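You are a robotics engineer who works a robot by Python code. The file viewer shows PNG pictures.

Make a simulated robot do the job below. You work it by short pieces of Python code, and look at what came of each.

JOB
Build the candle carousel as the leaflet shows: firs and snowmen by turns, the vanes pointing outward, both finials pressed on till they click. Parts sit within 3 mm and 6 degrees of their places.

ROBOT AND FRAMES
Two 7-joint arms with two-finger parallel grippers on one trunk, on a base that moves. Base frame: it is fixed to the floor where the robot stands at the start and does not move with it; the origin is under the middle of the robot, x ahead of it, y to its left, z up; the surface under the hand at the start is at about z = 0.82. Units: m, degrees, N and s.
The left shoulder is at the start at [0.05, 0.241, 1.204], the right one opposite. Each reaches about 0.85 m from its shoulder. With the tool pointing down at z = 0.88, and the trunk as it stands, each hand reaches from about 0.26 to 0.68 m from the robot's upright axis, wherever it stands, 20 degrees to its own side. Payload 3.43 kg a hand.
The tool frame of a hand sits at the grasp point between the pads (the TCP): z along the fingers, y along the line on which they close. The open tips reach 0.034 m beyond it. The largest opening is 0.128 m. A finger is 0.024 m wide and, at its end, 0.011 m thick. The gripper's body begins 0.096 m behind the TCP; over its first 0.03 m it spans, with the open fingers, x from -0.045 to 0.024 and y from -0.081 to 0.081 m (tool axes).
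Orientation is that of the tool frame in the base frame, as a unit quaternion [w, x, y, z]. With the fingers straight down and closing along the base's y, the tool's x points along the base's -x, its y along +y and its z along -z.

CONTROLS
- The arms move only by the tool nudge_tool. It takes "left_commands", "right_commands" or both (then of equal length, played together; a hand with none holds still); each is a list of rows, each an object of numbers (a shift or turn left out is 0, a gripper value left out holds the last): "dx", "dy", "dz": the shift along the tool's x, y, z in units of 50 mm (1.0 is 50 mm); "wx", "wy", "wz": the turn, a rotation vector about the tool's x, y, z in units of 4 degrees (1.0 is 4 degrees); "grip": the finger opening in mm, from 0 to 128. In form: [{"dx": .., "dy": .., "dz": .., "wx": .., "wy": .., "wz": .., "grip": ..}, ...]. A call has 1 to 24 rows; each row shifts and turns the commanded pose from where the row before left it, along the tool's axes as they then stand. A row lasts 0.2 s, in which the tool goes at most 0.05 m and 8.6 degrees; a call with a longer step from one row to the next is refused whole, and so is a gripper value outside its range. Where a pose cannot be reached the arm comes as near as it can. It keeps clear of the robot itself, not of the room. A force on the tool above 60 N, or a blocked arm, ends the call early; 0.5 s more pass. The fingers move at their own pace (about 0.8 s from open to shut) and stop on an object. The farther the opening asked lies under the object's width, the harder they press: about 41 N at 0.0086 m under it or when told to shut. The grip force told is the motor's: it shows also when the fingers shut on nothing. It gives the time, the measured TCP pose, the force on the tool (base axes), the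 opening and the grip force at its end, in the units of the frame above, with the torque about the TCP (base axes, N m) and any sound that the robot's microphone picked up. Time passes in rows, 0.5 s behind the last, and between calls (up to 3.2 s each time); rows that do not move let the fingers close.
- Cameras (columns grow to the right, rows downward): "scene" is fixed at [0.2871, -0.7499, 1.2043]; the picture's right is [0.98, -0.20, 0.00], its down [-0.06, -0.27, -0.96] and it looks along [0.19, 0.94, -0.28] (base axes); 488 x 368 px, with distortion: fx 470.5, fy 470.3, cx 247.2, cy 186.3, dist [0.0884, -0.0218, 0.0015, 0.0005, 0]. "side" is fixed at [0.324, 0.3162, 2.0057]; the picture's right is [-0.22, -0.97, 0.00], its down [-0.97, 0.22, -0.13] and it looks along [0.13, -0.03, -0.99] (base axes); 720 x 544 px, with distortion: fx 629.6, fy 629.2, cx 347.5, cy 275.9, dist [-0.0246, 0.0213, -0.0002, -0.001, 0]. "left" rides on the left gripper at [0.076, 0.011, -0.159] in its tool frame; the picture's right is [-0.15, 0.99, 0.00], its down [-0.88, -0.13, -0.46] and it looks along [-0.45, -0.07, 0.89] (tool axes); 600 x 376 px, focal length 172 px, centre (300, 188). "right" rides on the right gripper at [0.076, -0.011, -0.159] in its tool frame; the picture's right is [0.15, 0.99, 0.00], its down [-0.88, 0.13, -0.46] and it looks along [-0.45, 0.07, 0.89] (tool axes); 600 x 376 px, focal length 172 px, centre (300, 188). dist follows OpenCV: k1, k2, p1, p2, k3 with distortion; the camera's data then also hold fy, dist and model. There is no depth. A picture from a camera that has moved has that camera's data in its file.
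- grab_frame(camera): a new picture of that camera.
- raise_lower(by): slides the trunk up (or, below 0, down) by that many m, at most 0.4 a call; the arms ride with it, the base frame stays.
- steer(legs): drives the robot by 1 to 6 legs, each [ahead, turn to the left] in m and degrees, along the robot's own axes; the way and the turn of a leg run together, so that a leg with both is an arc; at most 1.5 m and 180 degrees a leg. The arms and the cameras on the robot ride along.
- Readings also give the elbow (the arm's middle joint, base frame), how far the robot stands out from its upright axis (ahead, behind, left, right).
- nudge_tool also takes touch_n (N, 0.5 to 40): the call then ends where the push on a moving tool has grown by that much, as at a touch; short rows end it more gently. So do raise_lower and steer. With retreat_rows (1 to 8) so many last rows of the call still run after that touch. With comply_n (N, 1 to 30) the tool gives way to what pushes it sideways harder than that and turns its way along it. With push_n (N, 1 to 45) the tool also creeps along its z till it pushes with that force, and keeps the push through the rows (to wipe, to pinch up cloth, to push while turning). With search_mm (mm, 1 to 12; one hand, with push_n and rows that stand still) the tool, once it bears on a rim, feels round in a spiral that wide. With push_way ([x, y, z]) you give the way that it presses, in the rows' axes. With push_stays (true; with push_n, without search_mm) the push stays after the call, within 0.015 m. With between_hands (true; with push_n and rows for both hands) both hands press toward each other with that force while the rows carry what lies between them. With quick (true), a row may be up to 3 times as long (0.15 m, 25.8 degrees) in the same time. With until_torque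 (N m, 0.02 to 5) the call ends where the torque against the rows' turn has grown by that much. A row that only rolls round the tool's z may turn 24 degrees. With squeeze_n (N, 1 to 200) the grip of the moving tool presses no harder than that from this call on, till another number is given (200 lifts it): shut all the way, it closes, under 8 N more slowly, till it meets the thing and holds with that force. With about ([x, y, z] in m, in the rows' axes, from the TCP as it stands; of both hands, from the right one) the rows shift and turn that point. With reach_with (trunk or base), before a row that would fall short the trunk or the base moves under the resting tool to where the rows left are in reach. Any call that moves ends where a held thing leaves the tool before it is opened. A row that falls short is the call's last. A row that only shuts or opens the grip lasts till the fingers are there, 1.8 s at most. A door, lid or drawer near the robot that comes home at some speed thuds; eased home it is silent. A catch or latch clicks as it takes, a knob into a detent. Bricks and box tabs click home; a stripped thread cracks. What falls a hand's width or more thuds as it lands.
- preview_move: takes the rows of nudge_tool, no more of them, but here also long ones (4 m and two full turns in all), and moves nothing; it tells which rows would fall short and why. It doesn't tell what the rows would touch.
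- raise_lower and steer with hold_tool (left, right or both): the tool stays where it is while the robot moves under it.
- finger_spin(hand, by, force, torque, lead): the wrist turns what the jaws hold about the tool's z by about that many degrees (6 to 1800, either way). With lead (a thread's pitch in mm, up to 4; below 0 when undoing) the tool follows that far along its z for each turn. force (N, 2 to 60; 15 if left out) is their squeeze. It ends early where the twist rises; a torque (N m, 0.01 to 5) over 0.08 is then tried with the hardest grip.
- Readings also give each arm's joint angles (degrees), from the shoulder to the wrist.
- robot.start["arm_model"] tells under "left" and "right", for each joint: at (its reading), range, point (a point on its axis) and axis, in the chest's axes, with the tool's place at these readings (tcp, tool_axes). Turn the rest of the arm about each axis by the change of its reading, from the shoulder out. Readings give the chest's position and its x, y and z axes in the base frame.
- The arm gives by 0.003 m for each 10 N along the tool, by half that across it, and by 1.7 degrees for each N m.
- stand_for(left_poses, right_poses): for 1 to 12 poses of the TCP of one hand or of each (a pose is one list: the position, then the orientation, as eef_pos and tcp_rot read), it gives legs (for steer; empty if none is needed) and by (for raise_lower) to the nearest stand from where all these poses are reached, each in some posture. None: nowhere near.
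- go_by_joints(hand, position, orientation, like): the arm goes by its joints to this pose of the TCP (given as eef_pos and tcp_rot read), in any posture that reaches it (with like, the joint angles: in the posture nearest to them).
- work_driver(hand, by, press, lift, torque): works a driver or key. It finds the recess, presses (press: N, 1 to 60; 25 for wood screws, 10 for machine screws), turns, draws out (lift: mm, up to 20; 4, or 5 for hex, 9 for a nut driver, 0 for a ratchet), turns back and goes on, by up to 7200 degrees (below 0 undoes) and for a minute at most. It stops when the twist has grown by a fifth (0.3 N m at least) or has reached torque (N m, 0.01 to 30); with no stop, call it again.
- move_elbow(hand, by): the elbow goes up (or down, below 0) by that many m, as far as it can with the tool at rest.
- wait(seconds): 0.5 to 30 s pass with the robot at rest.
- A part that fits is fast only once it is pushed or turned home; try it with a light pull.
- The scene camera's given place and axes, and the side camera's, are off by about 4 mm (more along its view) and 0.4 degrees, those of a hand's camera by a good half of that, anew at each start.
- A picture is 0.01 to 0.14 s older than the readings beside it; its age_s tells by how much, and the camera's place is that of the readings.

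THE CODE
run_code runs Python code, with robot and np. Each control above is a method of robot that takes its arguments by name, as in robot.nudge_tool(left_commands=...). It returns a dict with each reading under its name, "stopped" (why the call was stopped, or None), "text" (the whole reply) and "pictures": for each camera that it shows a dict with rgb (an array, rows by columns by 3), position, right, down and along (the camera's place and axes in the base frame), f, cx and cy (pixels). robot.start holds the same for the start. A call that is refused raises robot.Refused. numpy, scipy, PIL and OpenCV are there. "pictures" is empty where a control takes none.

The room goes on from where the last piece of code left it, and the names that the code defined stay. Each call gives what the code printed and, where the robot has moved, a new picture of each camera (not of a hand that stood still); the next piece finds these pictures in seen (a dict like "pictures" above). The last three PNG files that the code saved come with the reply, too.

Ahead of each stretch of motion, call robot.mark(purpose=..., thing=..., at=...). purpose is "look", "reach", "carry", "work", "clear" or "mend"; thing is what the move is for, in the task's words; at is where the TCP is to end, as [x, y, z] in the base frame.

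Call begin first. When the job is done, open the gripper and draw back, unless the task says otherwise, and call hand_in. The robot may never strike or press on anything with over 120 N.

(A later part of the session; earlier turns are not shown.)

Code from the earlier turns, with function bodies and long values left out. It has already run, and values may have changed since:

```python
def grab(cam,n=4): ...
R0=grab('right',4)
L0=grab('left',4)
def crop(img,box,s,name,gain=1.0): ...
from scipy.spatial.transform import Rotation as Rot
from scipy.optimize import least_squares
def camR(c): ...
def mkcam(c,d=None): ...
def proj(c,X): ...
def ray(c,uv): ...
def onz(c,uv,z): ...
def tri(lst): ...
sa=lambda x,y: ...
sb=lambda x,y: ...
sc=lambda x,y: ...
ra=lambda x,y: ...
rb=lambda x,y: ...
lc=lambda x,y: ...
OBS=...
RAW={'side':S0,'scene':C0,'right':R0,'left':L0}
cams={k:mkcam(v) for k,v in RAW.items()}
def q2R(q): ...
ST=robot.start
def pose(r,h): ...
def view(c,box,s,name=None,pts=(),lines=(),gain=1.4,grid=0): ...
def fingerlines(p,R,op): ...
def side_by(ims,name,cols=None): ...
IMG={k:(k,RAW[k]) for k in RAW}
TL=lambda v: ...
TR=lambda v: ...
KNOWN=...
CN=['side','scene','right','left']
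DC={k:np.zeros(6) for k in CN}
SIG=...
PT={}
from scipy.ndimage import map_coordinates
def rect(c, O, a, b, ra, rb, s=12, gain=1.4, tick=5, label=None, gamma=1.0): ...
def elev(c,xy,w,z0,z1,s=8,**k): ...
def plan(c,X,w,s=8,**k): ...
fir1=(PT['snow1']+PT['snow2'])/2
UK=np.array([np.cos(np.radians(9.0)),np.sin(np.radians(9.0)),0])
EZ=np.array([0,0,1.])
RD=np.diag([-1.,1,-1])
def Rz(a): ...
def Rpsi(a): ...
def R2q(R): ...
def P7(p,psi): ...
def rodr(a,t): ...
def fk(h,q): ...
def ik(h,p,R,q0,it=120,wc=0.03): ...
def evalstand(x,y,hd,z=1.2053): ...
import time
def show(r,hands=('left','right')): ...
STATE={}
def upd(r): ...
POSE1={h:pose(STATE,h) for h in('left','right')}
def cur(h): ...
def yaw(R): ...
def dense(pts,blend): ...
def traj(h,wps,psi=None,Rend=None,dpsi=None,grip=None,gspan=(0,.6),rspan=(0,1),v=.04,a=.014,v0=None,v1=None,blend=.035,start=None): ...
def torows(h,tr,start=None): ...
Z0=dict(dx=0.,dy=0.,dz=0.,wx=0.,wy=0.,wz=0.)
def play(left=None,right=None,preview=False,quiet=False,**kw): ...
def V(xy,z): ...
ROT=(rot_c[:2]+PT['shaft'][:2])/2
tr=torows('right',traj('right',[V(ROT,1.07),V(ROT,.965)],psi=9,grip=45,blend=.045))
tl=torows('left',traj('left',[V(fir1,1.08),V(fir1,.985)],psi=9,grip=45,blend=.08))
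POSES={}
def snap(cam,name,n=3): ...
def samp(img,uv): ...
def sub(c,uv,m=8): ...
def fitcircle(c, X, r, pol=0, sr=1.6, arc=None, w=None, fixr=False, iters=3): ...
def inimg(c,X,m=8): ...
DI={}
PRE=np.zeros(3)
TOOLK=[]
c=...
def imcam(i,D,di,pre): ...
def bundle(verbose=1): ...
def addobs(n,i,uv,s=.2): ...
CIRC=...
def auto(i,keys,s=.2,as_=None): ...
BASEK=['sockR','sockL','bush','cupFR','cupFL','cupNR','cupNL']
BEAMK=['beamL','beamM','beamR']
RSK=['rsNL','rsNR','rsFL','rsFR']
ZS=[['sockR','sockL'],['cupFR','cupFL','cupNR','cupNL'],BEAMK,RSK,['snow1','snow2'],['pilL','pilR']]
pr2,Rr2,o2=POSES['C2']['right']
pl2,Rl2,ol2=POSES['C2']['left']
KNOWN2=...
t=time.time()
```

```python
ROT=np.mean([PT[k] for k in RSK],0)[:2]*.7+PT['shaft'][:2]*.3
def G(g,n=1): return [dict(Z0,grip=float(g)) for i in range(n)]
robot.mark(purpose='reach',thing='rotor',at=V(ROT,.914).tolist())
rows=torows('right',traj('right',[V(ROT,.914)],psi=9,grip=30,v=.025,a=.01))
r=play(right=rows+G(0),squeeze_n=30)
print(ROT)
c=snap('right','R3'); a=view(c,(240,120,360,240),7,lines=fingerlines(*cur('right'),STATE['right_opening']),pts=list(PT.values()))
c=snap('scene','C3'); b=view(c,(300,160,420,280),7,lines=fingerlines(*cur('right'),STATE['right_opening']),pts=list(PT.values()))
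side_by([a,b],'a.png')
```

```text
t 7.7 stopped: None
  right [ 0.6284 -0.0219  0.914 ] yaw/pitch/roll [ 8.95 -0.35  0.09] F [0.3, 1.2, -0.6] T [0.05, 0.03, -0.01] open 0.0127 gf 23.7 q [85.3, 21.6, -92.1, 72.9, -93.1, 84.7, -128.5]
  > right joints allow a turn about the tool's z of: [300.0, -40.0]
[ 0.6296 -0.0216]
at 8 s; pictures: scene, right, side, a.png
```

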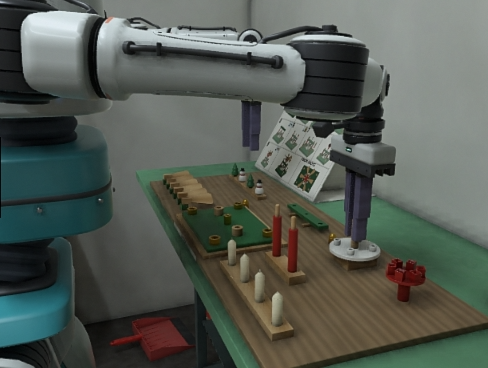

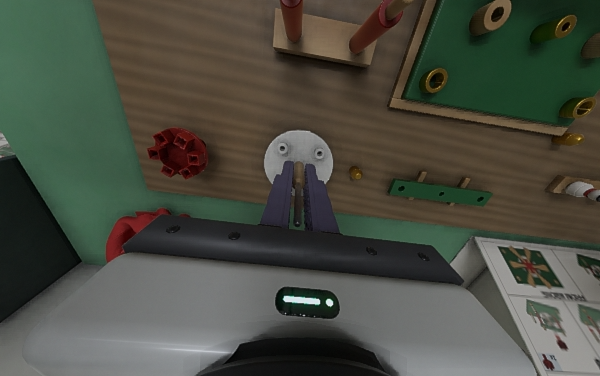

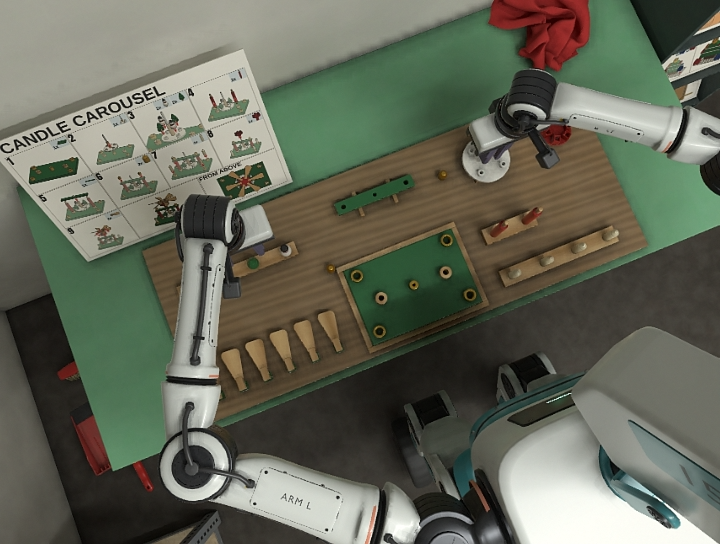

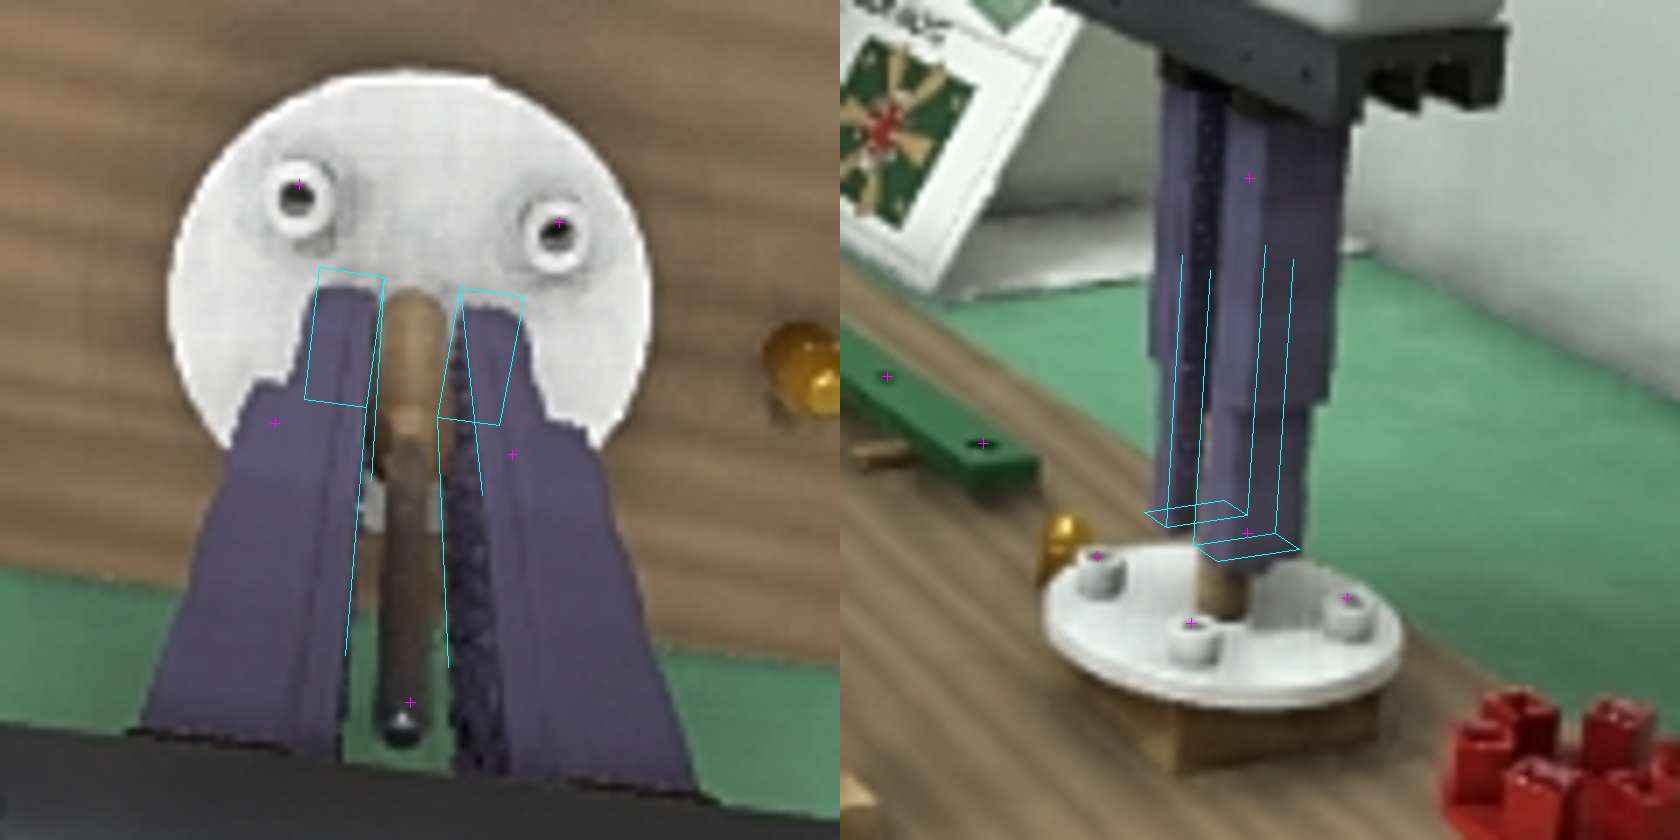

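```python
g=robot.grab_frame(camera='right'); print(g['text']); print({k:v for k,v in g['pictures']['right'].items() if k!='rgb'})
print({k:v for k,v in r['pictures']['right'].items() if k!='rgb'} if r['pictures'] else None)
print({k:v for k,v in seen['right'].items() if k!='rgb'})
for n in('R2','R3'):
    c=mkcam(IMG[n][1]); p,R,o=POSES[n]['right']; print(n,R.T@(c['p']-p),R.T@c['R'])
c=mkcam(R0); p,R=pose(ST,'right'); print(R.T@(c['p']-p),R.T@c['R'])
c=mkcam(L0); p,R=pose(ST,'left'); print(R.T@(c['p']-p),R.T@c['R'])
c=mkcam(IMG['L2'][1]); p,R,o=POSES['L2']['left']; print(R.T@(c['p']-p),R.T@c['R'])
```

```text
taken
{'position': array([ 0.5558, -0.0447,  1.0743]), 'right': array([-0.2994,  0.9541,  0.0031]), 'down': array([0.8467, 0.2642, 0.4617]), 'along': array([ 0.4397,  0.1409, -0.887 ]), 'f': 172.2, 'cx': 300.0, 'cy': 188.0, 'age_s': 0.035}
None
{'position': array([ 0.5558, -0.0447,  1.0743]), 'right': array([-0.2994,  0.9541,  0.0031]), 'down': array([0.8467, 0.2642, 0.4617]), 'along': array([ 0.4397,  0.1409, -0.887 ]), 'f': 172.2, 'cx': 300.0, 'cy': 188.0, 'age_s': 0.035}
R2 [ 0.0769 -0.011  -0.1601] [[ 0.1444 -0.8808 -0.4509]
 [ 0.9895  0.1294  0.064 ]
 [ 0.002  -0.4554  0.8903]]
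R3 [ 0.0743 -0.011  -0.1608] [[ 0.1474 -0.8804 -0.4508]
 [ 0.9891  0.13    0.0694]
 [-0.0025 -0.4561  0.8899]]
[ 0.0759 -0.0097 -0.1592] [[ 0.147  -0.8813 -0.4491]
 [ 0.9891  0.1311  0.0666]
 [ 0.0002 -0.454   0.891 ]]
[ 0.0757  0.0089 -0.1599] [[-0.1449 -0.8828 -0.4468]
 [ 0.9895 -0.13   -0.064 ]
 [-0.0015 -0.4514  0.8923]]
[ 0.0761  0.0095 -0.161 ] [[-0.1459 -0.8805 -0.4511]
 [ 0.9893 -0.1307 -0.065 ]
 [-0.0017 -0.4557  0.8901]]
at 8 s; pictures: none, as the robot has not moved
```

```python
POSES['R1']=POSES['L1']={h:(*POSE1[h],.128) for h in('left','right')}
POSES['right']=POSES['left']={h:(*pose(ST,h),.128) for h in('left','right')}
def mount(h):
    sg=1 if h=='right' else -1; az=np.radians(8.45); tl=np.radians(27.1)
    right=np.array([sg*np.sin(az),np.cos(az),0]); out=np.array([np.cos(az),-sg*np.sin(az),0])
    along=-np.sin(tl)*out+np.cos(tl)*EZ; down=np.cross(along,right)
    return np.array([.0757,-sg*.0112,-.1595]),np.array([right,down,along]).T
MNT={h:mount(h) for h in('left','right')}
def tcp_from(raw,h):
    c=mkcam(raw); m,M=MNT[h]; R=c['R']@M.T; return c['p']-R@m,R
def eul(R): return Rot.from_matrix(R@RD.T).as_euler('ZYX',degrees=True)
for n,h in(('right','right'),('R1','right'),('R2','right'),('R3','right'),('left','left'),('L1','left'),('L2','left')):
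    p,R=tcp_from(IMG[n][1],h); p2,R2,o=POSES[n][h]
    print(n,'cam',p,eul(R).round(2),'read',p2,eul(R2).round(2),'diff',((p2-p)*1e3).round(1))
p,R=tcp_from(IMG['R3'][1],'right')
a=view(cams['R3'],(240,120,360,240),7,lines=fingerlines(p,R,STATE['right_opening']+.001),pts=list(PT.values()))
b=view(cams['C3'],(300,160,420,280),7,lines=fingerlines(p,R,STATE['right_opening']+.001),pts=list(PT.values()))
side_by([a,b],'a.png')
auto('R3',BASEK+BEAMK)
for k in BASEK+BEAMK:
    for o in OBS[k]:
        if o[0]=='R3': print(k,(o[1]-proj(cams['R3'],PT[k])[0]).round(2))
```

```text
right cam [ 0.4354 -0.064   1.1173] [ 0.   -0.02 -0.03] read [ 0.4358 -0.0654  1.1178] [ 0.   -0.11  0.  ] diff [ 0.4 -1.4  0.5]
R1 cam [0.5111 0.0107 1.1185] [ 8.97 -0.05 -0.03] read [0.5115 0.0105 1.1173] [9.06 0.   0.  ] diff [ 0.4 -0.2 -1.2]
R2 cam [ 0.6283 -0.0226  0.9656] [ 8.91  0.11 -0.11] read [ 0.6294 -0.0222  0.965 ] [9.06 0.11 0.01] diff [ 1.1  0.4 -0.6]
R3 cam [ 0.6297 -0.021   0.9153] [ 8.97 -0.37  0.24] read [ 0.6284 -0.0219  0.914 ] [ 8.95 -0.35  0.09] diff [-1.3 -0.9 -1.3]
left cam [0.319  0.1903 1.1616] [ 0.12  0.14 -0.1 ] read [0.3197 0.1921 1.1616] [ 0.   -0.11 -0.23] diff [ 0.7  1.8 -0. ]
L1 cam [0.3573 0.2451 1.1621] [ 9.04  0.01 -0.16] read [0.3575 0.2447 1.1611] [ 8.95  0.01 -0.11] diff [ 0.2 -0.4 -1. ]
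L2 cam [0.5322 0.4491 0.9852] [8.89 0.2  0.11] read [0.5323 0.4504 0.9837] [8.83 0.23 0.02] diff [ 0.1  1.3 -1.5]
R3 used ['beamL', 'beamM', 'beamR']
beamL [0.96 1.8 ]
beamM [0.72 1.58]
beamR [0.55 1.63]
at 8 s; pictures: a.png
```

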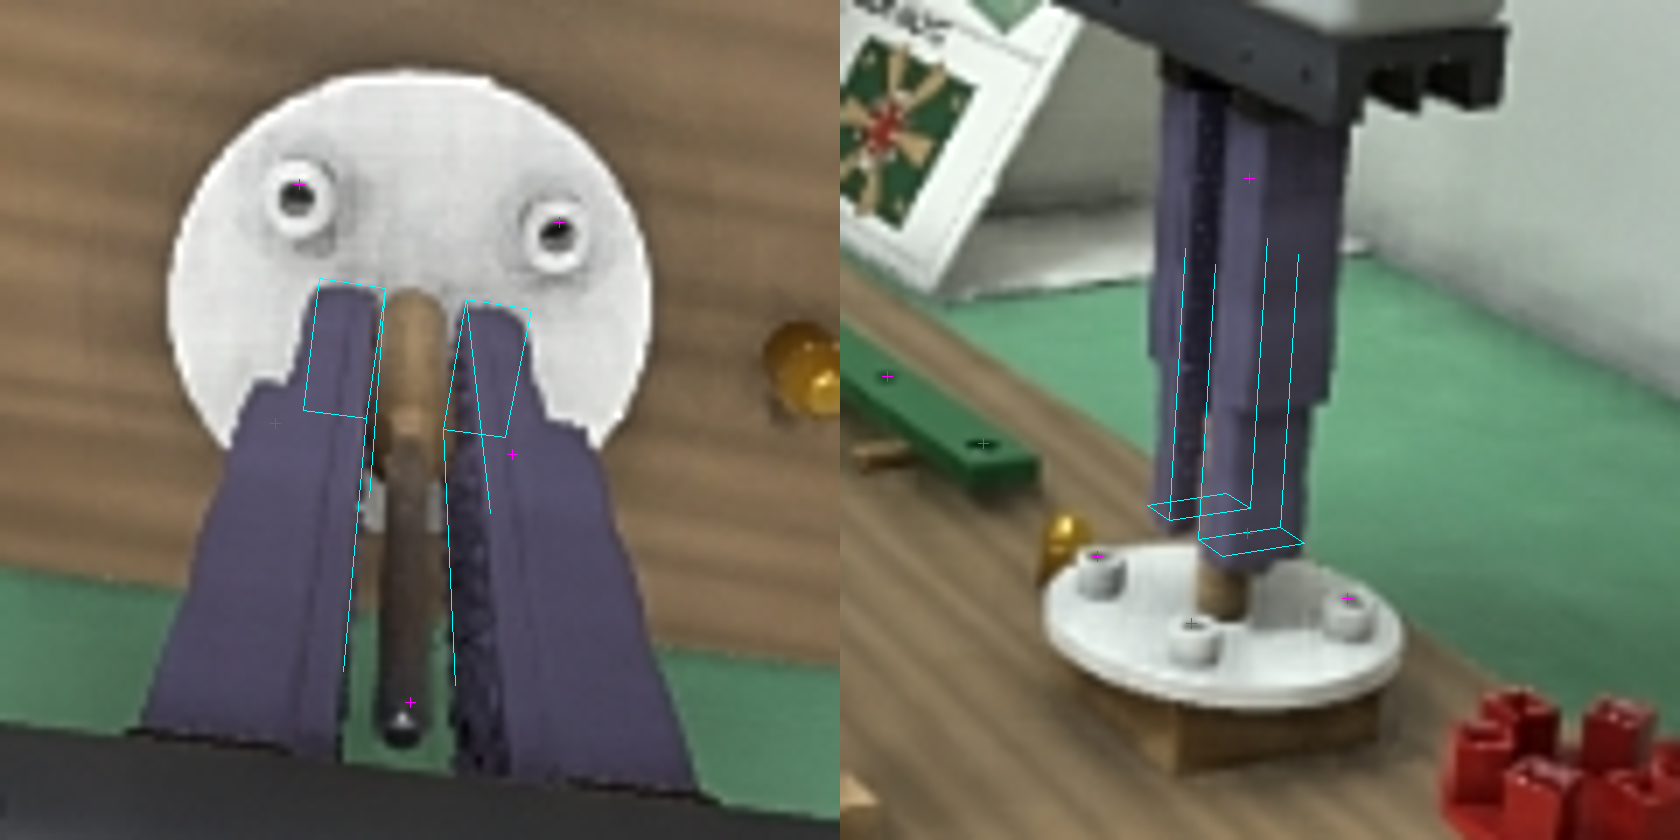

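```python
def applyrows(p,R,rows):
    for w in rows:
        p=p+R@(np.array([w.get('dx',0),w.get('dy',0),w.get('dz',0)])*.05)
        R=R@Rot.from_rotvec(np.radians(4*np.array([w.get('wx',0),w.get('wy',0),w.get('wz',0)]))).as_matrix()
    return p,R
def avgpose(a,b,g=.5):
    return a[0]+(b[0]-a[0])*g, Rot.from_rotvec(Rot.from_matrix(b[1]@a[1].T).as_rotvec()*g).as_matrix()@a[1]
PRI={}
for n in('right','R1','R2','R3','left','L1','L2'):
    h=IMG[n][0]; PRI[n]=avgpose(tcp_from(IMG[n][1],h),POSES[n][h][:2])
CMD={'right':applyrows(PRI['R1'][0],Rpsi(8.99),tr+rows),'left':applyrows(PRI['L1'][0],Rpsi(8.99),tl)}
for h in CMD: print(h,CMD[h][0],eul(CMD[h][1]).round(2))
def handcam(h,T,d,rgb=None):
    m,M=MNT[h]; p=T[0]+T[1]@m; R=T[1]@M
    return dict(R=R@Rot.from_rotvec(d[3:]).as_matrix(),p=p+R@d[:3],f=172.2,fy=172.2,cx=300.,cy=188.,dist=None,rgb=rgb)
def Tof(i,di): return PRI[i][0]+di[:3],Rot.from_rotvec(di[3:]).as_matrix()@PRI[i][1]
def imcam(i,D,di):
    cn,raw=IMG[i]
    return handcam(cn,Tof(i,di),D[cn],raw['rgb']) if cn in('left','right') else mkcam(raw,D[cn])
# finger corners in the tool frame (tips are slightly rounded)
TOOLK=[('right',[.012,-.064,.034],(244.3,154.6)),('right',[-.012,-.064,.034],(244.2,173.4)),('right',[.012,.064,.034],(353.3,169.9)),('right',[-.012,.064,.034],(348.1,187.4)),
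('left',[.012,-.0639,.034],(248,169.3)),('left',[-.012,-.0639,.034],(253.4,187.2)),('left',[.012,.0639,.034],(358.6,153.4)),('left',[-.012,.0639,.034],(358.5,172.4))]
SEEN=[('scene','right',[.012,.064,.034],(150+810/9,30+862/9)),('scene','right',[-.012,.064,.034],(150+942/9,30+860/9)),
('scene','right',[.012,-.075,.034],(150+980/9,30+999/9)),('scene','right',[-.012,-.075,.034],(150+1130/9,30+995/9)),
('scene','left',[.012,-.075,.034],(150+142/9,30+568/9)),('scene','left',[-.012,-.075,.034],(150+262/9,30+565/9)),
('side','right',[-.012,.075,.034],(528.5,230.3)),('side','right',[.012,.075,.034],(533.1,246.2)),('side','right',[.012,-.064,.034],(622.4,226.1)),
('scene','R2',[-.012,-.0337,.034],(190+1103/6,100+687/6)),('scene','R2',[.012,-.0227,.034],(190+1010/6,100+683/6)),
('scene','L2',[-.012,-.0335,.034],(190+415/6,100+299/6)),('scene','L2',[.012,.0335,.034],(190+315/6,100+275/6)),
('scene','R3',[-.012,-.018,.034],(300+463/7,160+560/7)),('scene','R3',[.012,-.018,.034],(300+386/7,160+573/7))]
SDI=np.array([.0006]*3+[np.radians(.1)]*3)
DI={}
def bundle(verbose=1):
    names=[n for n in OBS if len(OBS[n])>=2]
    used=sorted({o[0] for n in names for o in OBS[n]}|{k[0] for k in SEEN}|{k[1] for k in SEEN}); hi=[i for i in used if IMG[i][0] in('left','right')]
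    X0=np.array([PT[n] if n in PT else tri([(cams[o[0]],o[1]) for o in OBS[n]]) for n in names])
    x0=np.concatenate([np.concatenate([DC[c] for c in CN])]+[DI.get(i,np.zeros(6)) for i in hi]+[X0.ravel()])
    k0=24+6*len(hi); by={i:[(j,o[1],o[2] if len(o)>2 else .45) for j,n in enumerate(names) for o in OBS[n] if o[0]==i] for i in used}
    by={i:(np.array([b[0] for b in v],int),np.array([b[1] for b in v]),np.array([b[2] for b in v])) for i,v in by.items() if v}
    I0=(np.zeros(3),np.eye(3))
    def res(x):
        D={c:x[6*i:6*i+6] for i,c in enumerate(CN)}; X=x[k0:].reshape(-1,3)
        di={i:x[24+6*j:30+6*j] for j,i in enumerate(hi)}
        cs={i:imcam(i,D,di.get(i)) for i in used}
        out=[D[c]/SIG[c] for c in CN]+[di[i]/SDI for i in hi]
        for i,(j,uv,s) in by.items(): out.append(((proj(cs[i],X[j])-uv)/s[:,None]).ravel())
        for i,hi_,Y,uv in SEEN:
            T=Tof(hi_,di[hi_]); out.append((proj(cs[i],T[0]+T[1]@Y)[0]-uv)/.5)
        hc={h:handcam(h,I0,D[h]) for h in('left','right')}
        for k in TOOLK: out.append((proj(hc[k[0]],np.array(k[1]))[0]-k[2])/(k[3] if len(k)>3 else .5))
        for g in ZS:
            z=np.array([X[names.index(n),2] for n in g if n in names]); out.append((z-z.mean())/.0002)
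        return np.concatenate(out)
    s=least_squares(res,x0,loss='soft_l1',f_scale=2,x_scale=1e-3,max_nfev=20); x=s.x
    for i,c in enumerate(CN): DC[c]=x[6*i:6*i+6]
    for j,i in enumerate(hi): DI[i]=x[24+6*j:30+6*j]
    for n,Xp in zip(names,x[k0:].reshape(-1,3)): PT[n]=Xp
    for i in IMG: cams[i]=imcam(i,DC,DI.get(i,np.zeros(6)))
    sd=np.sqrt(np.diag(np.linalg.inv(s.jac.T@s.jac)))
    if verbose:
        print('cost',s.cost,'n',len(s.fun))
        for c in CN: print(c,(DC[c][:3]*1000).round(2),np.degrees(DC[c][3:]).round(3))
        for i in hi: print('  ',i,(DI[i][:3]*1000).round(2),np.degrees(DI[i][3:]).round(2),Tof(i,DI[i])[0],eul(Tof(i,DI[i])[1]).round(2))
    if verbose>1:
        for j,n in enumerate(names):
            e=[(o[0],float(np.linalg.norm(proj(cams[o[0]],PT[n])[0]-o[1]).round(1))) for o in OBS[n]]
            print(n,PT[n],(sd[k0+3*j:k0+3+3*j]*1000).round(1),len(e),[a for a in e if a[1]>.45])
bundle(0); auto('R3',BASEK+BEAMK); auto('R2',BASEK+BEAMK); auto('L2',BASEK+BEAMK); bundle(2)
T=Tof('R3',DI['R3'])
a=view(cams['R3'],(240,120,360,240),7,lines=fingerlines(*T,.014),pts=list(PT.values()))
b=view(cams['C3'],(300,160,420,280),7,lines=fingerlines(*T,.014),pts=list(PT.values()))
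side_by([a,b],'a.png')
```

```text
right [ 0.6296 -0.0214  0.9146] [ 8.87 -0.11 -0.01]
left [0.5327 0.4497 0.9859] [ 9.04 -0.01  0.11]
R3 used ['bush', 'cupFR', 'beamL', 'beamM', 'beamR']
R2 used ['sockR', 'sockL', 'bush', 'cupFR', 'beamL', 'beamM', 'beamR']
L2 used ['sockR', 'sockL', 'bush', 'cupFL', 'beamL', 'beamM', 'beamR']
cost 45.99273582139938 n 387
side [-0.59  2.82 -0.52] [ 0.118 -0.024 -0.166]
scene [  1.2    1.13 -12.35] [-0.15  -0.319 -0.227]
right [ 1.31 -0.55  1.17] [ 0.035  0.175 -0.035]
left [-3.17 -0.59  2.43] [-0.274 -0.247  0.122]
   L1 [ 0.07 -0.06  0.06] [-0.02  0.01 -0.03] [0.3574 0.2448 1.1617] [ 8.97  0.02 -0.16]
   L2 [-0.   -0.1   0.35] [-0.02  0.01  0.02] [0.5323 0.4496 0.9848] [8.88 0.23 0.05]
   R1 [-0.01 -0.14 -0.2 ] [-0.05  0.01 -0.02] [0.5113 0.0105 1.1177] [ 8.99 -0.   -0.06]
   R2 [-0.23  0.01  0.6 ] [-0.05 -0.01 -0.01] [ 0.6286 -0.0224  0.9659] [ 8.98  0.11 -0.1 ]
   R3 [-0.33 -0.3  -0.84] [0.02 0.01 0.06] [ 0.6287 -0.0218  0.9138] [ 9.02 -0.35  0.18]
   left [ 0.43  0.05 -0.07] [ 0.03 -0.08 -0.02] [0.3198 0.1912 1.1615] [ 0.04 -0.07 -0.13]
   right [0.13 0.66 0.03] [ 0.05 -0.01  0.03] [ 0.4357 -0.064   1.1176] [ 0.03 -0.08  0.04]
bush [0.4259 0.1695 0.8662] [0.5 0.5 0.6] 9 []
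sockR [0.4362 0.1064 0.8626] [0.4 0.4 0.6] 8 []
sockL [0.4159 0.2327 0.8626] [0.5 0.5 0.6] 8 []
cupFR [0.4945 0.0895 0.8581] [0.4 0.4 0.6] 7 []
cupFL [0.4659 0.267  0.8581] [0.5 0.5 0.6] 6 []
cupNL [0.3574 0.2495 0.8582] [0.5 0.6 0.6] 6 []
cupNR [0.3862 0.0721 0.8581] [0.5 0.5 0.6] 6 []
beamL [0.6012 0.2622 0.8462] [0.5 0.5 0.7] 7 [('scene', 0.5)]
beamM [0.6116 0.1993 0.8461] [0.5 0.5 0.7] 7 []
beamR [0.6217 0.136  0.8461] [0.5 0.5 0.7] 9 []
shaft [ 0.6294 -0.0206  0.9754] [0.6 0.6 0.9] 3 []
pilL [ 0.4887 -0.0013  0.9417] [0.6 0.8 0.7] 3 [('right', 0.6)]
pilR [ 0.4992 -0.0653  0.9417] [0.7 0.8 0.7] 3 [('right', 0.8)]
rsFL [0.6477 0.0053 0.868 ] [0.5 0.5 0.7] 5 [('scene', 0.7)]
snow1 [0.5427 0.3861 0.8761] [0.7 0.7 1. ] 4 []
snow2 [0.5217 0.5132 0.8762] [0.7 0.8 1. ] 4 [('scene', 0.6)]
fir2 [0.5112 0.5784 0.8803] [1.3 2.4 1.8] 3 [('left', 0.5)]
brdFL [0.6049 0.6512 0.833 ] [1.2 1.5 1.9] 3 [('right', 0.8)]
frNR [0.3619 0.0378 0.8382] [0.8 1.  1.1] 3 [('left', 0.6)]
frNL [0.3234 0.2744 0.8383] [0.7 0.8 1.2] 4 []
frFR [0.5293 0.0644 0.8369] [1.1 0.8 2.5] 3 []
rsFR [ 0.6549 -0.0395  0.868 ] [0.6 0.5 0.7] 6 [('side', 0.8)]
rsNL [ 0.603  -0.0021  0.868 ] [0.5 0.5 0.7] 6 []
rsNR [ 0.6101 -0.0468  0.868 ] [0.5 0.5 0.7] 6 []
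at 8 s; pictures: a.png
```

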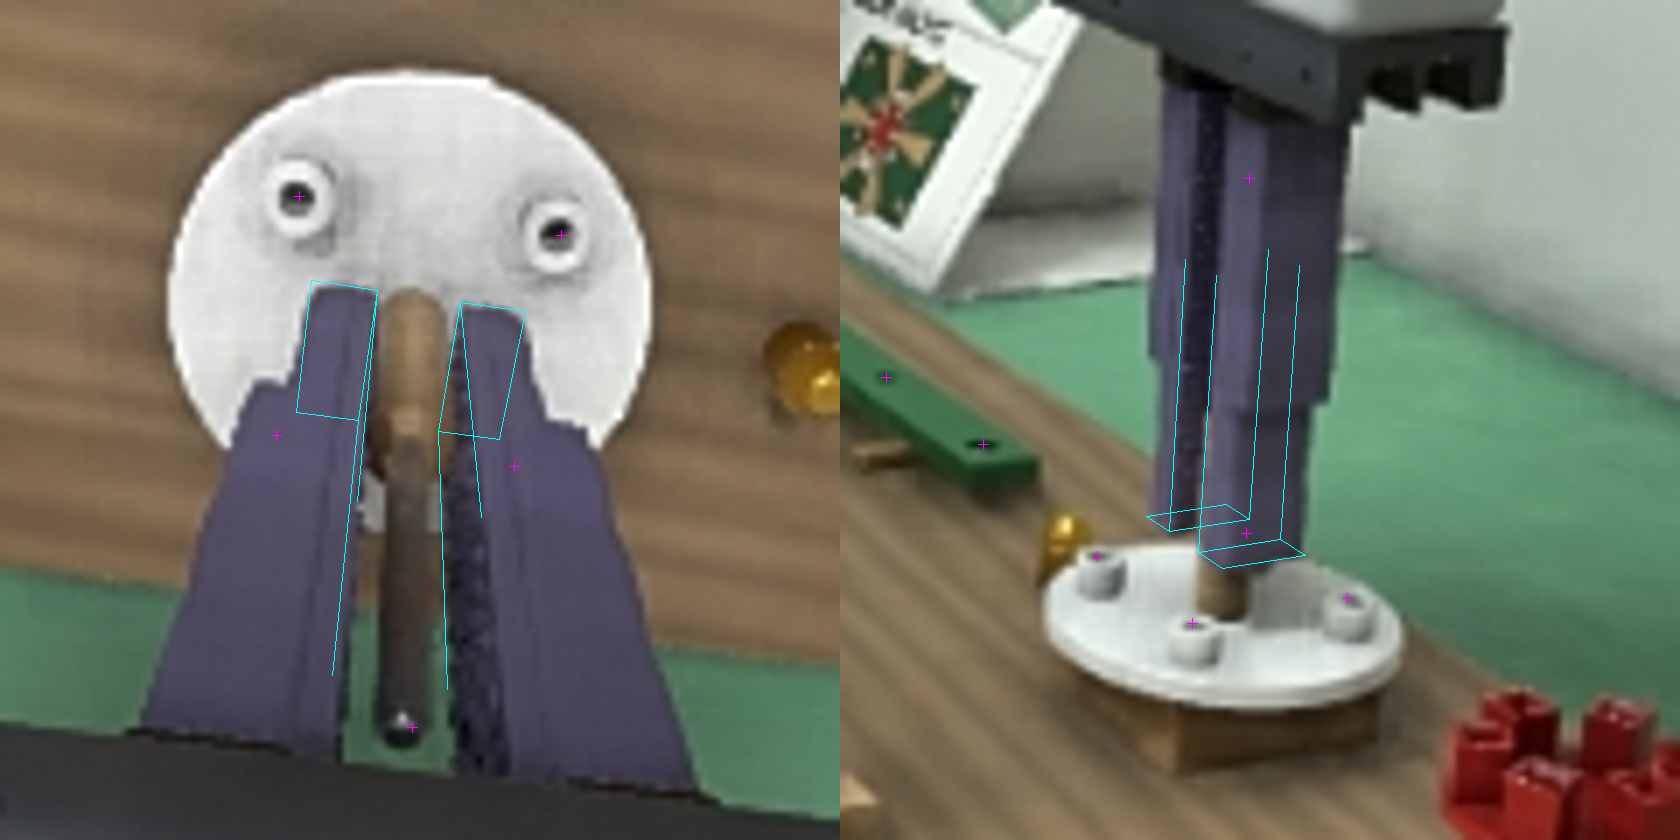

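```python
GRIP={'left':45.,'right':0.}
def mkrows(h,wps,**k):
    st=k.pop('start',None) or CMD[h]
    return torows(h,traj(h,wps,start=st,**k),start=st)
def run(left=None,right=None,**kw):
    r=play(left,right,**kw)
    for h,rows in(('left',left),('right',right)):
        if not rows: continue
        pred=applyrows(*CMD[h],rows); m=cur(h)
        if r['stopped'] or kw.get('push_n') or kw.get('comply_n'):
            CMD[h]=m
        else:
            e=m[0]-pred[0]
            if np.linalg.norm(e)>.004: print('  ! off the aim by',(e*1e3).round(1))
            CMD[h]=avgpose(pred,m,.15) if np.linalg.norm(STATE[h+'_force'])<4 and np.linalg.norm(e)<.004 else pred
    return r
TP={}
def look(h,name,keys=None,n=3,free=True,quiet=False):
    raw=grab(h,n); IMG[name]=(h,raw); POSES[name]={k:(*cur(k),STATE[k+'_opening']) for k in('left','right')}
    PRI[name]=avgpose(tcp_from(raw,h),cur(h)); DI[name]=np.zeros(6); cams[name]=imcam(name,DC,DI[name])
    keys=keys if keys is not None else BASEK
    for rep in range(2):
        ob=[]
        for k in keys:
            c=cams[name]
            if not inimg(c,PT[k]): continue
            r0,pol=CIRC[k]; f=fitcircle(c,PT[k],r0,pol,sr=2.2 if rep==0 else 1.4,w=[1,0,0] if not k.startswith('beam') else [0,1,0])
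            if f and abs(f[1]-r0)<.0008 and f[2]<.36 and f[3]>=42 and np.linalg.norm(f[0]-PT[k])<(.005 if rep==0 else .002): ob.append((k,proj(c,f[0])[0],.2*(1+2*f[2])))
        if not ob: break
        def res(d):
            c=imcam(name,DC,d); return np.concatenate([d/SDI]+[(proj(c,PT[k])[0]-uv)/s for k,uv,s in ob])
        DI[name]=least_squares(res,DI[name],loss='soft_l1',f_scale=2,x_scale=1e-3).x; cams[name]=imcam(name,DC,DI[name])
    for k,uv,s in ob: addobs(k,name,uv,s)
    T=Tof(name,DI[name]); TP[h]=T
    if not quiet: print(name,'TCP',T[0],eul(T[1]).round(2),'cmd',CMD[h][0],eul(CMD[h][1]).round(2),'marks',[(k,float(np.linalg.norm(proj(cams[name],PT[k])[0]-uv).round(1))) for k,uv,s in ob])
    if free: CMD[h]=avgpose(CMD[h],T,.3)
    return cams[name]
def circ(X,r,n=48,R=None):
    th=np.linspace(0,2*np.pi,n+1); Q=np.stack([np.cos(th),np.sin(th),0*th],1)*r
    return np.array(X)+(Q if R is None else Q@R.T)
def around(c,X,w,s,**k):
    u=proj(c,X)[0]; x0=int(u[0]-w);y0=int(u[1]-w); return view(c,(x0,y0,x0+2*w,y0+2*w),s,**k)
T=Tof('R3',DI['R3']); c=cams['R3']
rc=np.mean([PT[k] for k in RSK],0)
f=fitcircle(c,V(rc,.859),.045,1,arc=list(np.arange(75,290,4))); print('disc',f, 'tool',T[1].T@(f[0]-T[0]))
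for k in('rsNL','rsNR'): f=fitcircle(c,PT[k],.003,-1); print(k,f[0]-PT[k],T[1].T@(f[0]-T[0]))
CMD['right']=avgpose(CMD['right'],T,.3)
p=CMD['right'][0]; B=PT['bush']
robot.mark(purpose='carry',thing='rotor',at=V(B,.960).tolist())
rows=mkrows('right',[V(p,.995),V(B,.995),V(B,.960)],psi=9,blend=[.04,.03],a=.011)
r=run(right=rows)
c=look('right','R4'); a=around(c,V(B,.90),90,5,pts=[PT[k] for k in BASEK])
c=snap('scene','C4'); b=around(c,V(B,.89),45,10,pts=[PT[k] for k in BASEK],gain=2)
side_by([a,b],'a.png')
```

```text
disc (array([ 0.6292, -0.0213,  0.859 ]), np.float64(0.04495864390036554), 0.1739338598355712, 54) tool [-0.0002  0.0002  0.0548]
rsNL [ 0.0005 -0.0005  0.    ] [0.0222 0.0227 0.0458]
rsNR [ 0.0007 -0.0004  0.    ] [ 0.0219 -0.0225  0.0456]
t 10.6 stopped: None
  right [0.4263 0.1687 0.9594] yaw/pitch/roll [ 8.95 -0.01  0.11] F [0.6, -0.2, -0.4] T [0.02, -0.01, -0.04] open 0.0127 gf 23.8 q [89.7, -5.0, -90.8, 85.1, -90.3, 89.1, -89.9]
  > right joints allow a turn about the tool's z of: [260.0, -80.0]
R4 TCP [0.4265 0.1692 0.9595] [ 8.91 -0.09  0.14] cmd [0.426  0.1694 0.9599] [ 8.99 -0.    0.02] marks [('sockR', 0.1), ('sockL', 0.1), ('cupFR', 0.0), ('cupFL', 0.0), ('cupNR', 0.1), ('cupNL', 0.2)]
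at 11 s; pictures: scene, right, side, a.png
```

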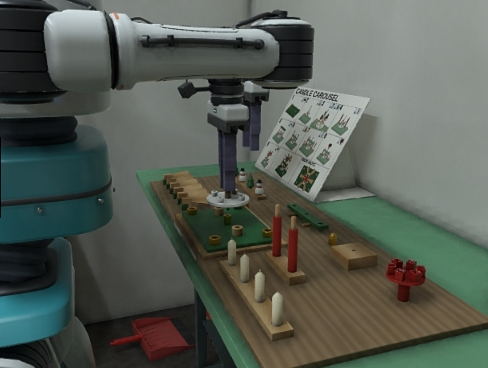

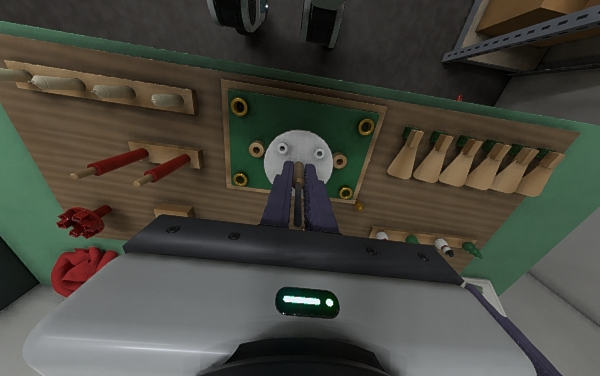

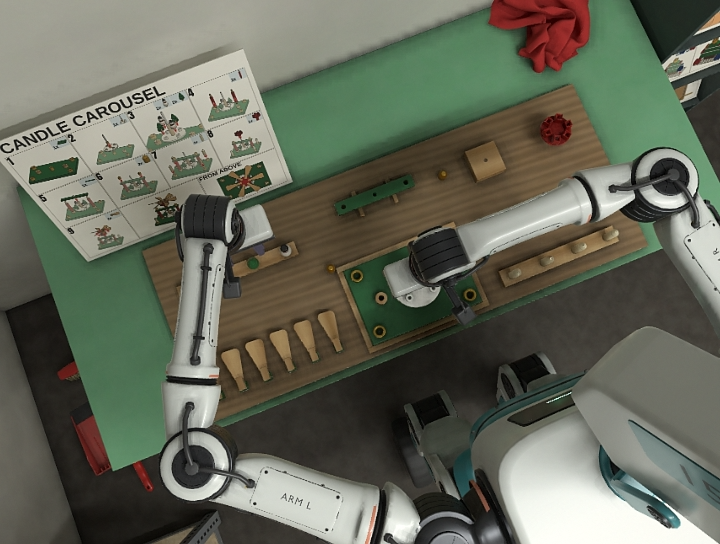

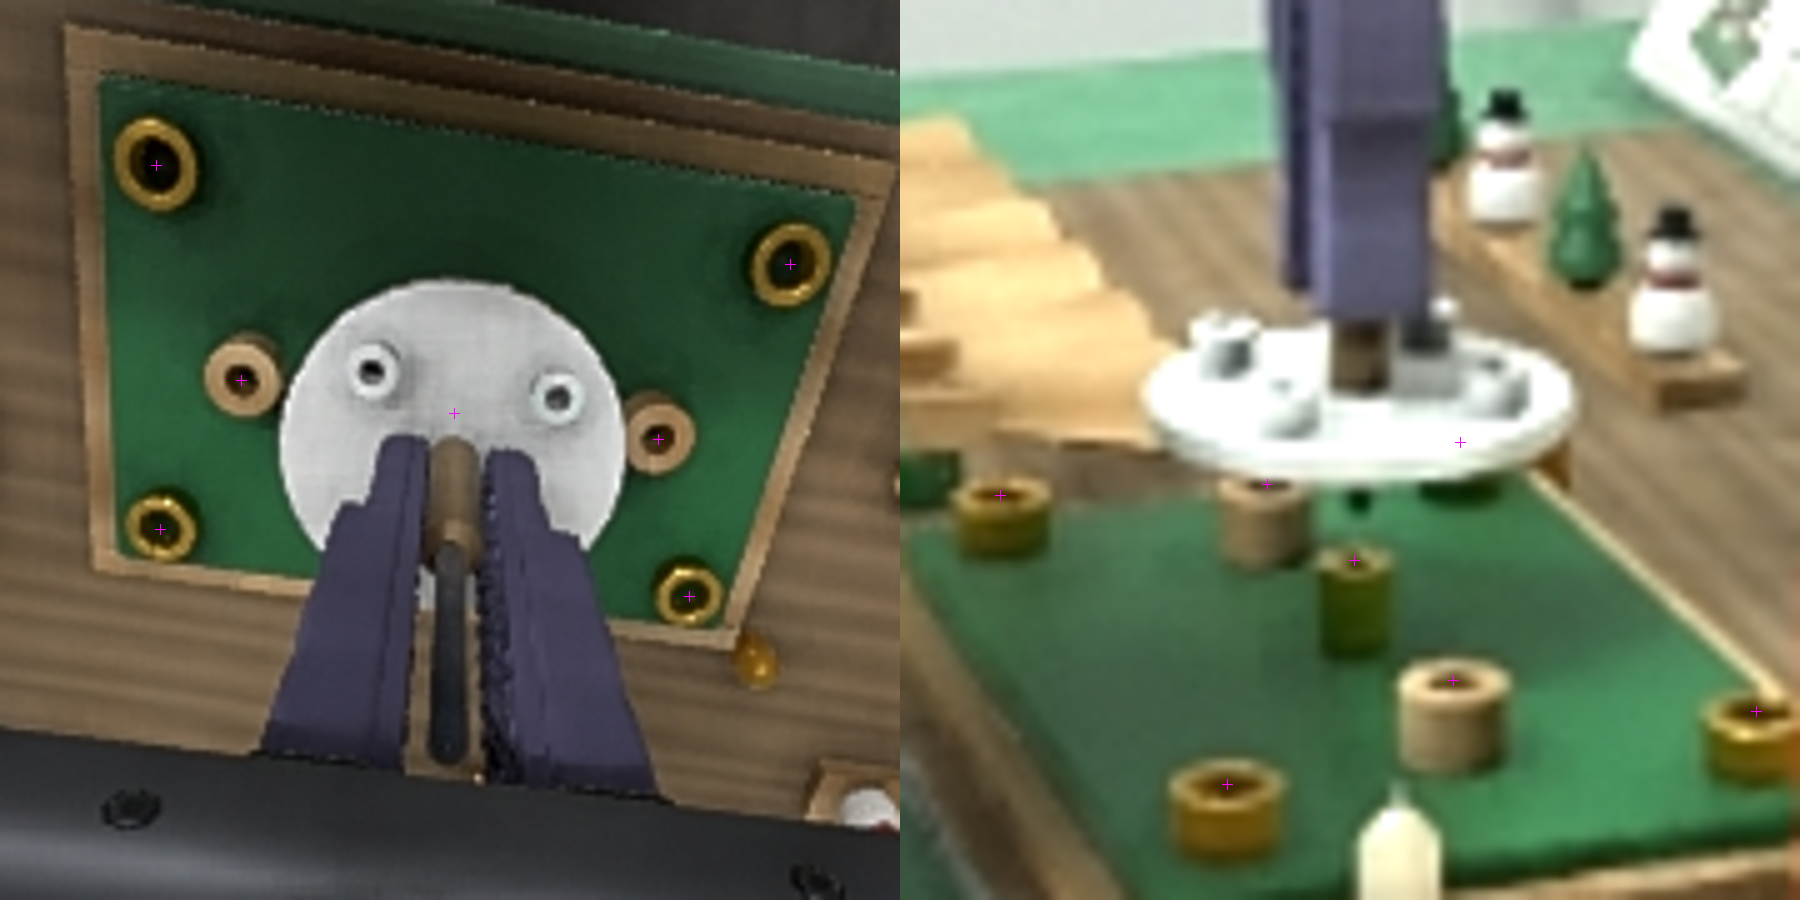

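```python
c=cams['R4']; T=TP['right']; B=PT['bush']
f=fitcircle(c,T[0]+T[1]@[0,0,.0548],.045,1,arc=list(np.arange(75,290,4))); print('disc',f,'tool',T[1].T@(f[0]-T[0]),'to bush',(B-f[0])*1e3)
ss=[fitcircle(c,T[0]+T[1]@[.022,sg*.0226,.0457],.003,-1)[0] for sg in(1,-1)]
print([T[1].T@(s-T[0]) for s in ss]); mid=(ss[0]+ss[1])/2+UK*.0226; print('from sockets',(B-mid)*1e3)
side_by([elev(cams['C4'],B,20,845,925,12,gain=2),elev(c,B,20,900,1030,7,gain=2)],'a.png')
```

```text
disc (array([0.4266, 0.1695, 0.9047]), np.float64(0.044968869522058), 0.17284433364022567, 54) tool [-0.0001  0.0002  0.0548] to bush [ -0.7216   0.0289 -38.4928]
[array([0.0223, 0.0226, 0.0457]), array([ 0.0218, -0.0225,  0.0457])]
from sockets [ -1.1758   0.0941 -47.558 ]
at 11 s; pictures: a.png
```

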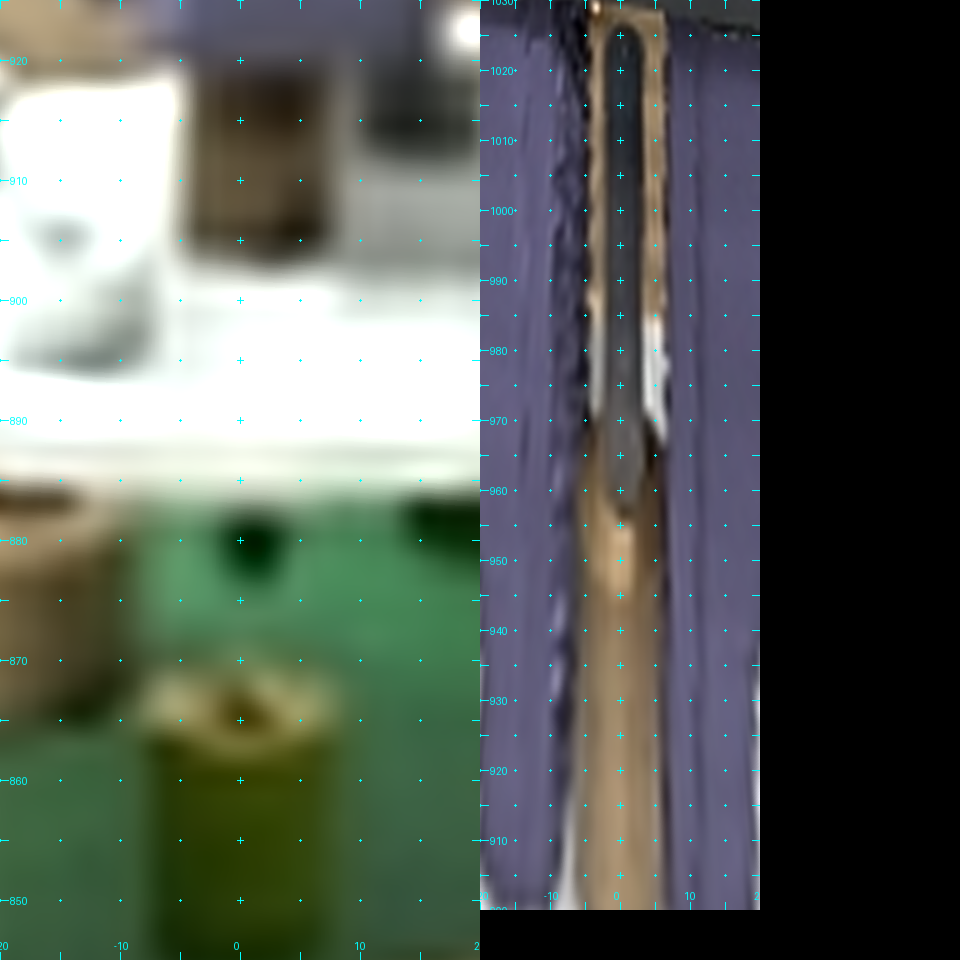

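```python
def insert(h,dxy,gap,depth,touch=5,over=.003,step=.004,**kw):
    # correct sideways within the free gap, then straight down till touch
    p,R=CMD[h]; d=np.array([dxy[0],dxy[1],0.]); tr=[]
    n1=max(1,int(np.ceil(gap*.6/.005)))
    for k in range(1,n1+1): tr.append((p+d*k/n1-EZ*gap*.6*k/n1,R,None))
    rest=gap*.4+depth+over; n2=int(np.ceil(rest/step))
    for k in range(1,n2+1): tr.append((p+d-EZ*(gap*.6+rest*k/n2),R,None))
    rows=torows(h,tr,start=(p,R)); z0=TP[h][0][2]
    r=run(**{h:rows},touch_n=touch,**kw)
    m=cur(h)
    if r['stopped']: CMD[h]=avgpose((V(p+d,m[0][2]),R),m,.3)
    print('  went down %.1f mm (seat expected at %.1f)'%((z0-m[0][2])*1e3,(gap+depth)*1e3))
    return r
robot.mark(purpose='carry',thing='rotor',at=V(B,.930).tolist())
r=insert('right',[-.0009,0],.0095,.020)
c=snap('scene','C5'); elev(c,B,55,835,1000,6,gain=1.6).save('a.png')
```

```text
t 12.7 stopped: None
  right [0.4258 0.1693 0.9293] yaw/pitch/roll [8.95 0.11 0.12] F [-0.4, -0.1, 0.6] T [-0.02, 0.0, -0.03] open 0.0127 gf 24.0 q [86.9, -5.0, -93.5, 85.0, -92.8, 86.4, -89.8]
  > right joints allow a turn about the tool's z of: [260.0, -80.0]
  went down 30.2 mm (seat expected at 29.5)
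at 13 s; pictures: scene, right, side, a.png
```

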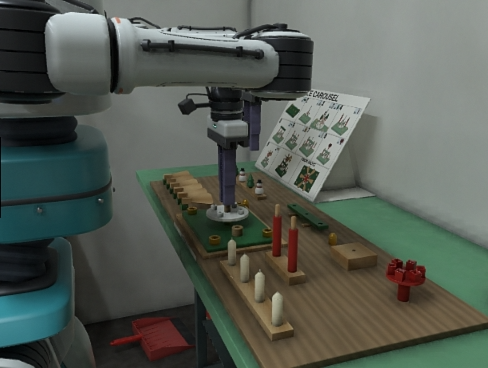

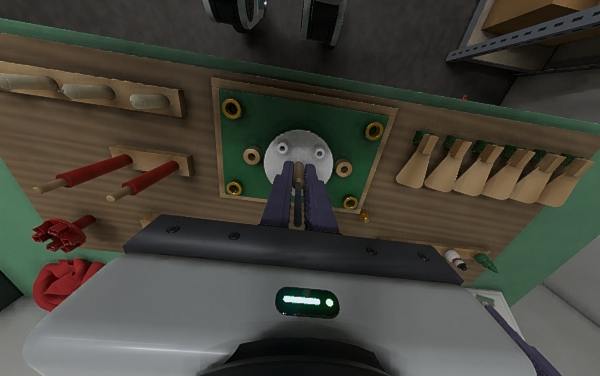

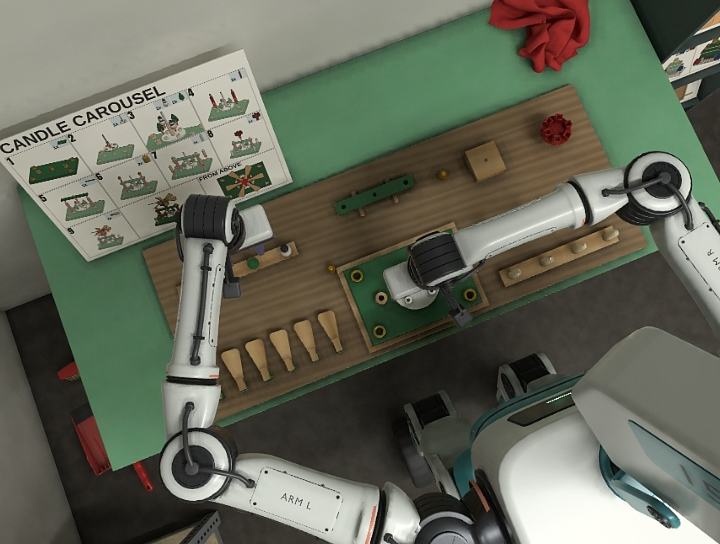

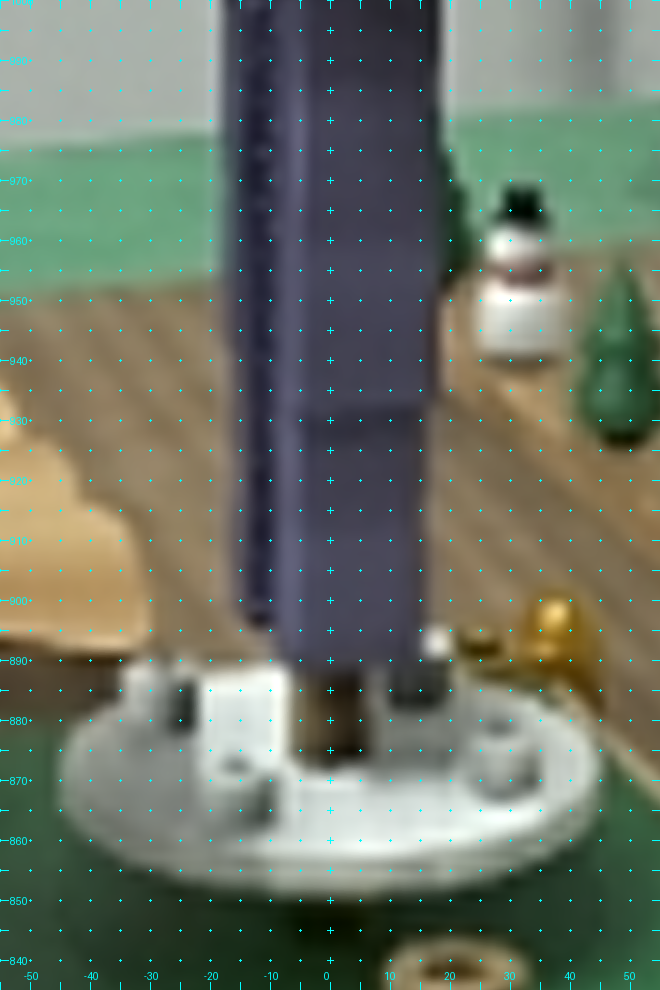

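```python
c=look('right','R5',free=False); T=TP['right']
f=fitcircle(c,T[0]+T[1]@[0,0,.0548],.045,1,arc=list(np.arange(75,290,4))); print('disc',f,'tool',T[1].T@(f[0]-T[0]))
print(STATE['right_force'],STATE['chest position'])
side_by([elev(cams['C5'],B,50,835,900,8,gain=1.6),elev(cams['C4'],B,50,865,930,8,gain=1.6)],'a.png',1)
```

```text
R5 TCP [0.4256 0.1689 0.9291] [8.9  0.01 0.13] cmd [0.4253 0.1693 0.9276] [ 8.96 -0.01  0.07] marks [('sockR', 0.1), ('sockL', 0.1), ('cupFL', 0.2), ('cupNR', 0.2), ('cupNL', 0.2)]
disc (array([0.4256, 0.1692, 0.8743]), np.float64(0.04497622828056743), 0.1793907151652684, 54) tool [-0.      0.0002  0.0548]
[-0.4, -0.1, 0.6] [0.0709, 0.0051, 1.2024]
at 13 s; pictures: a.png
```

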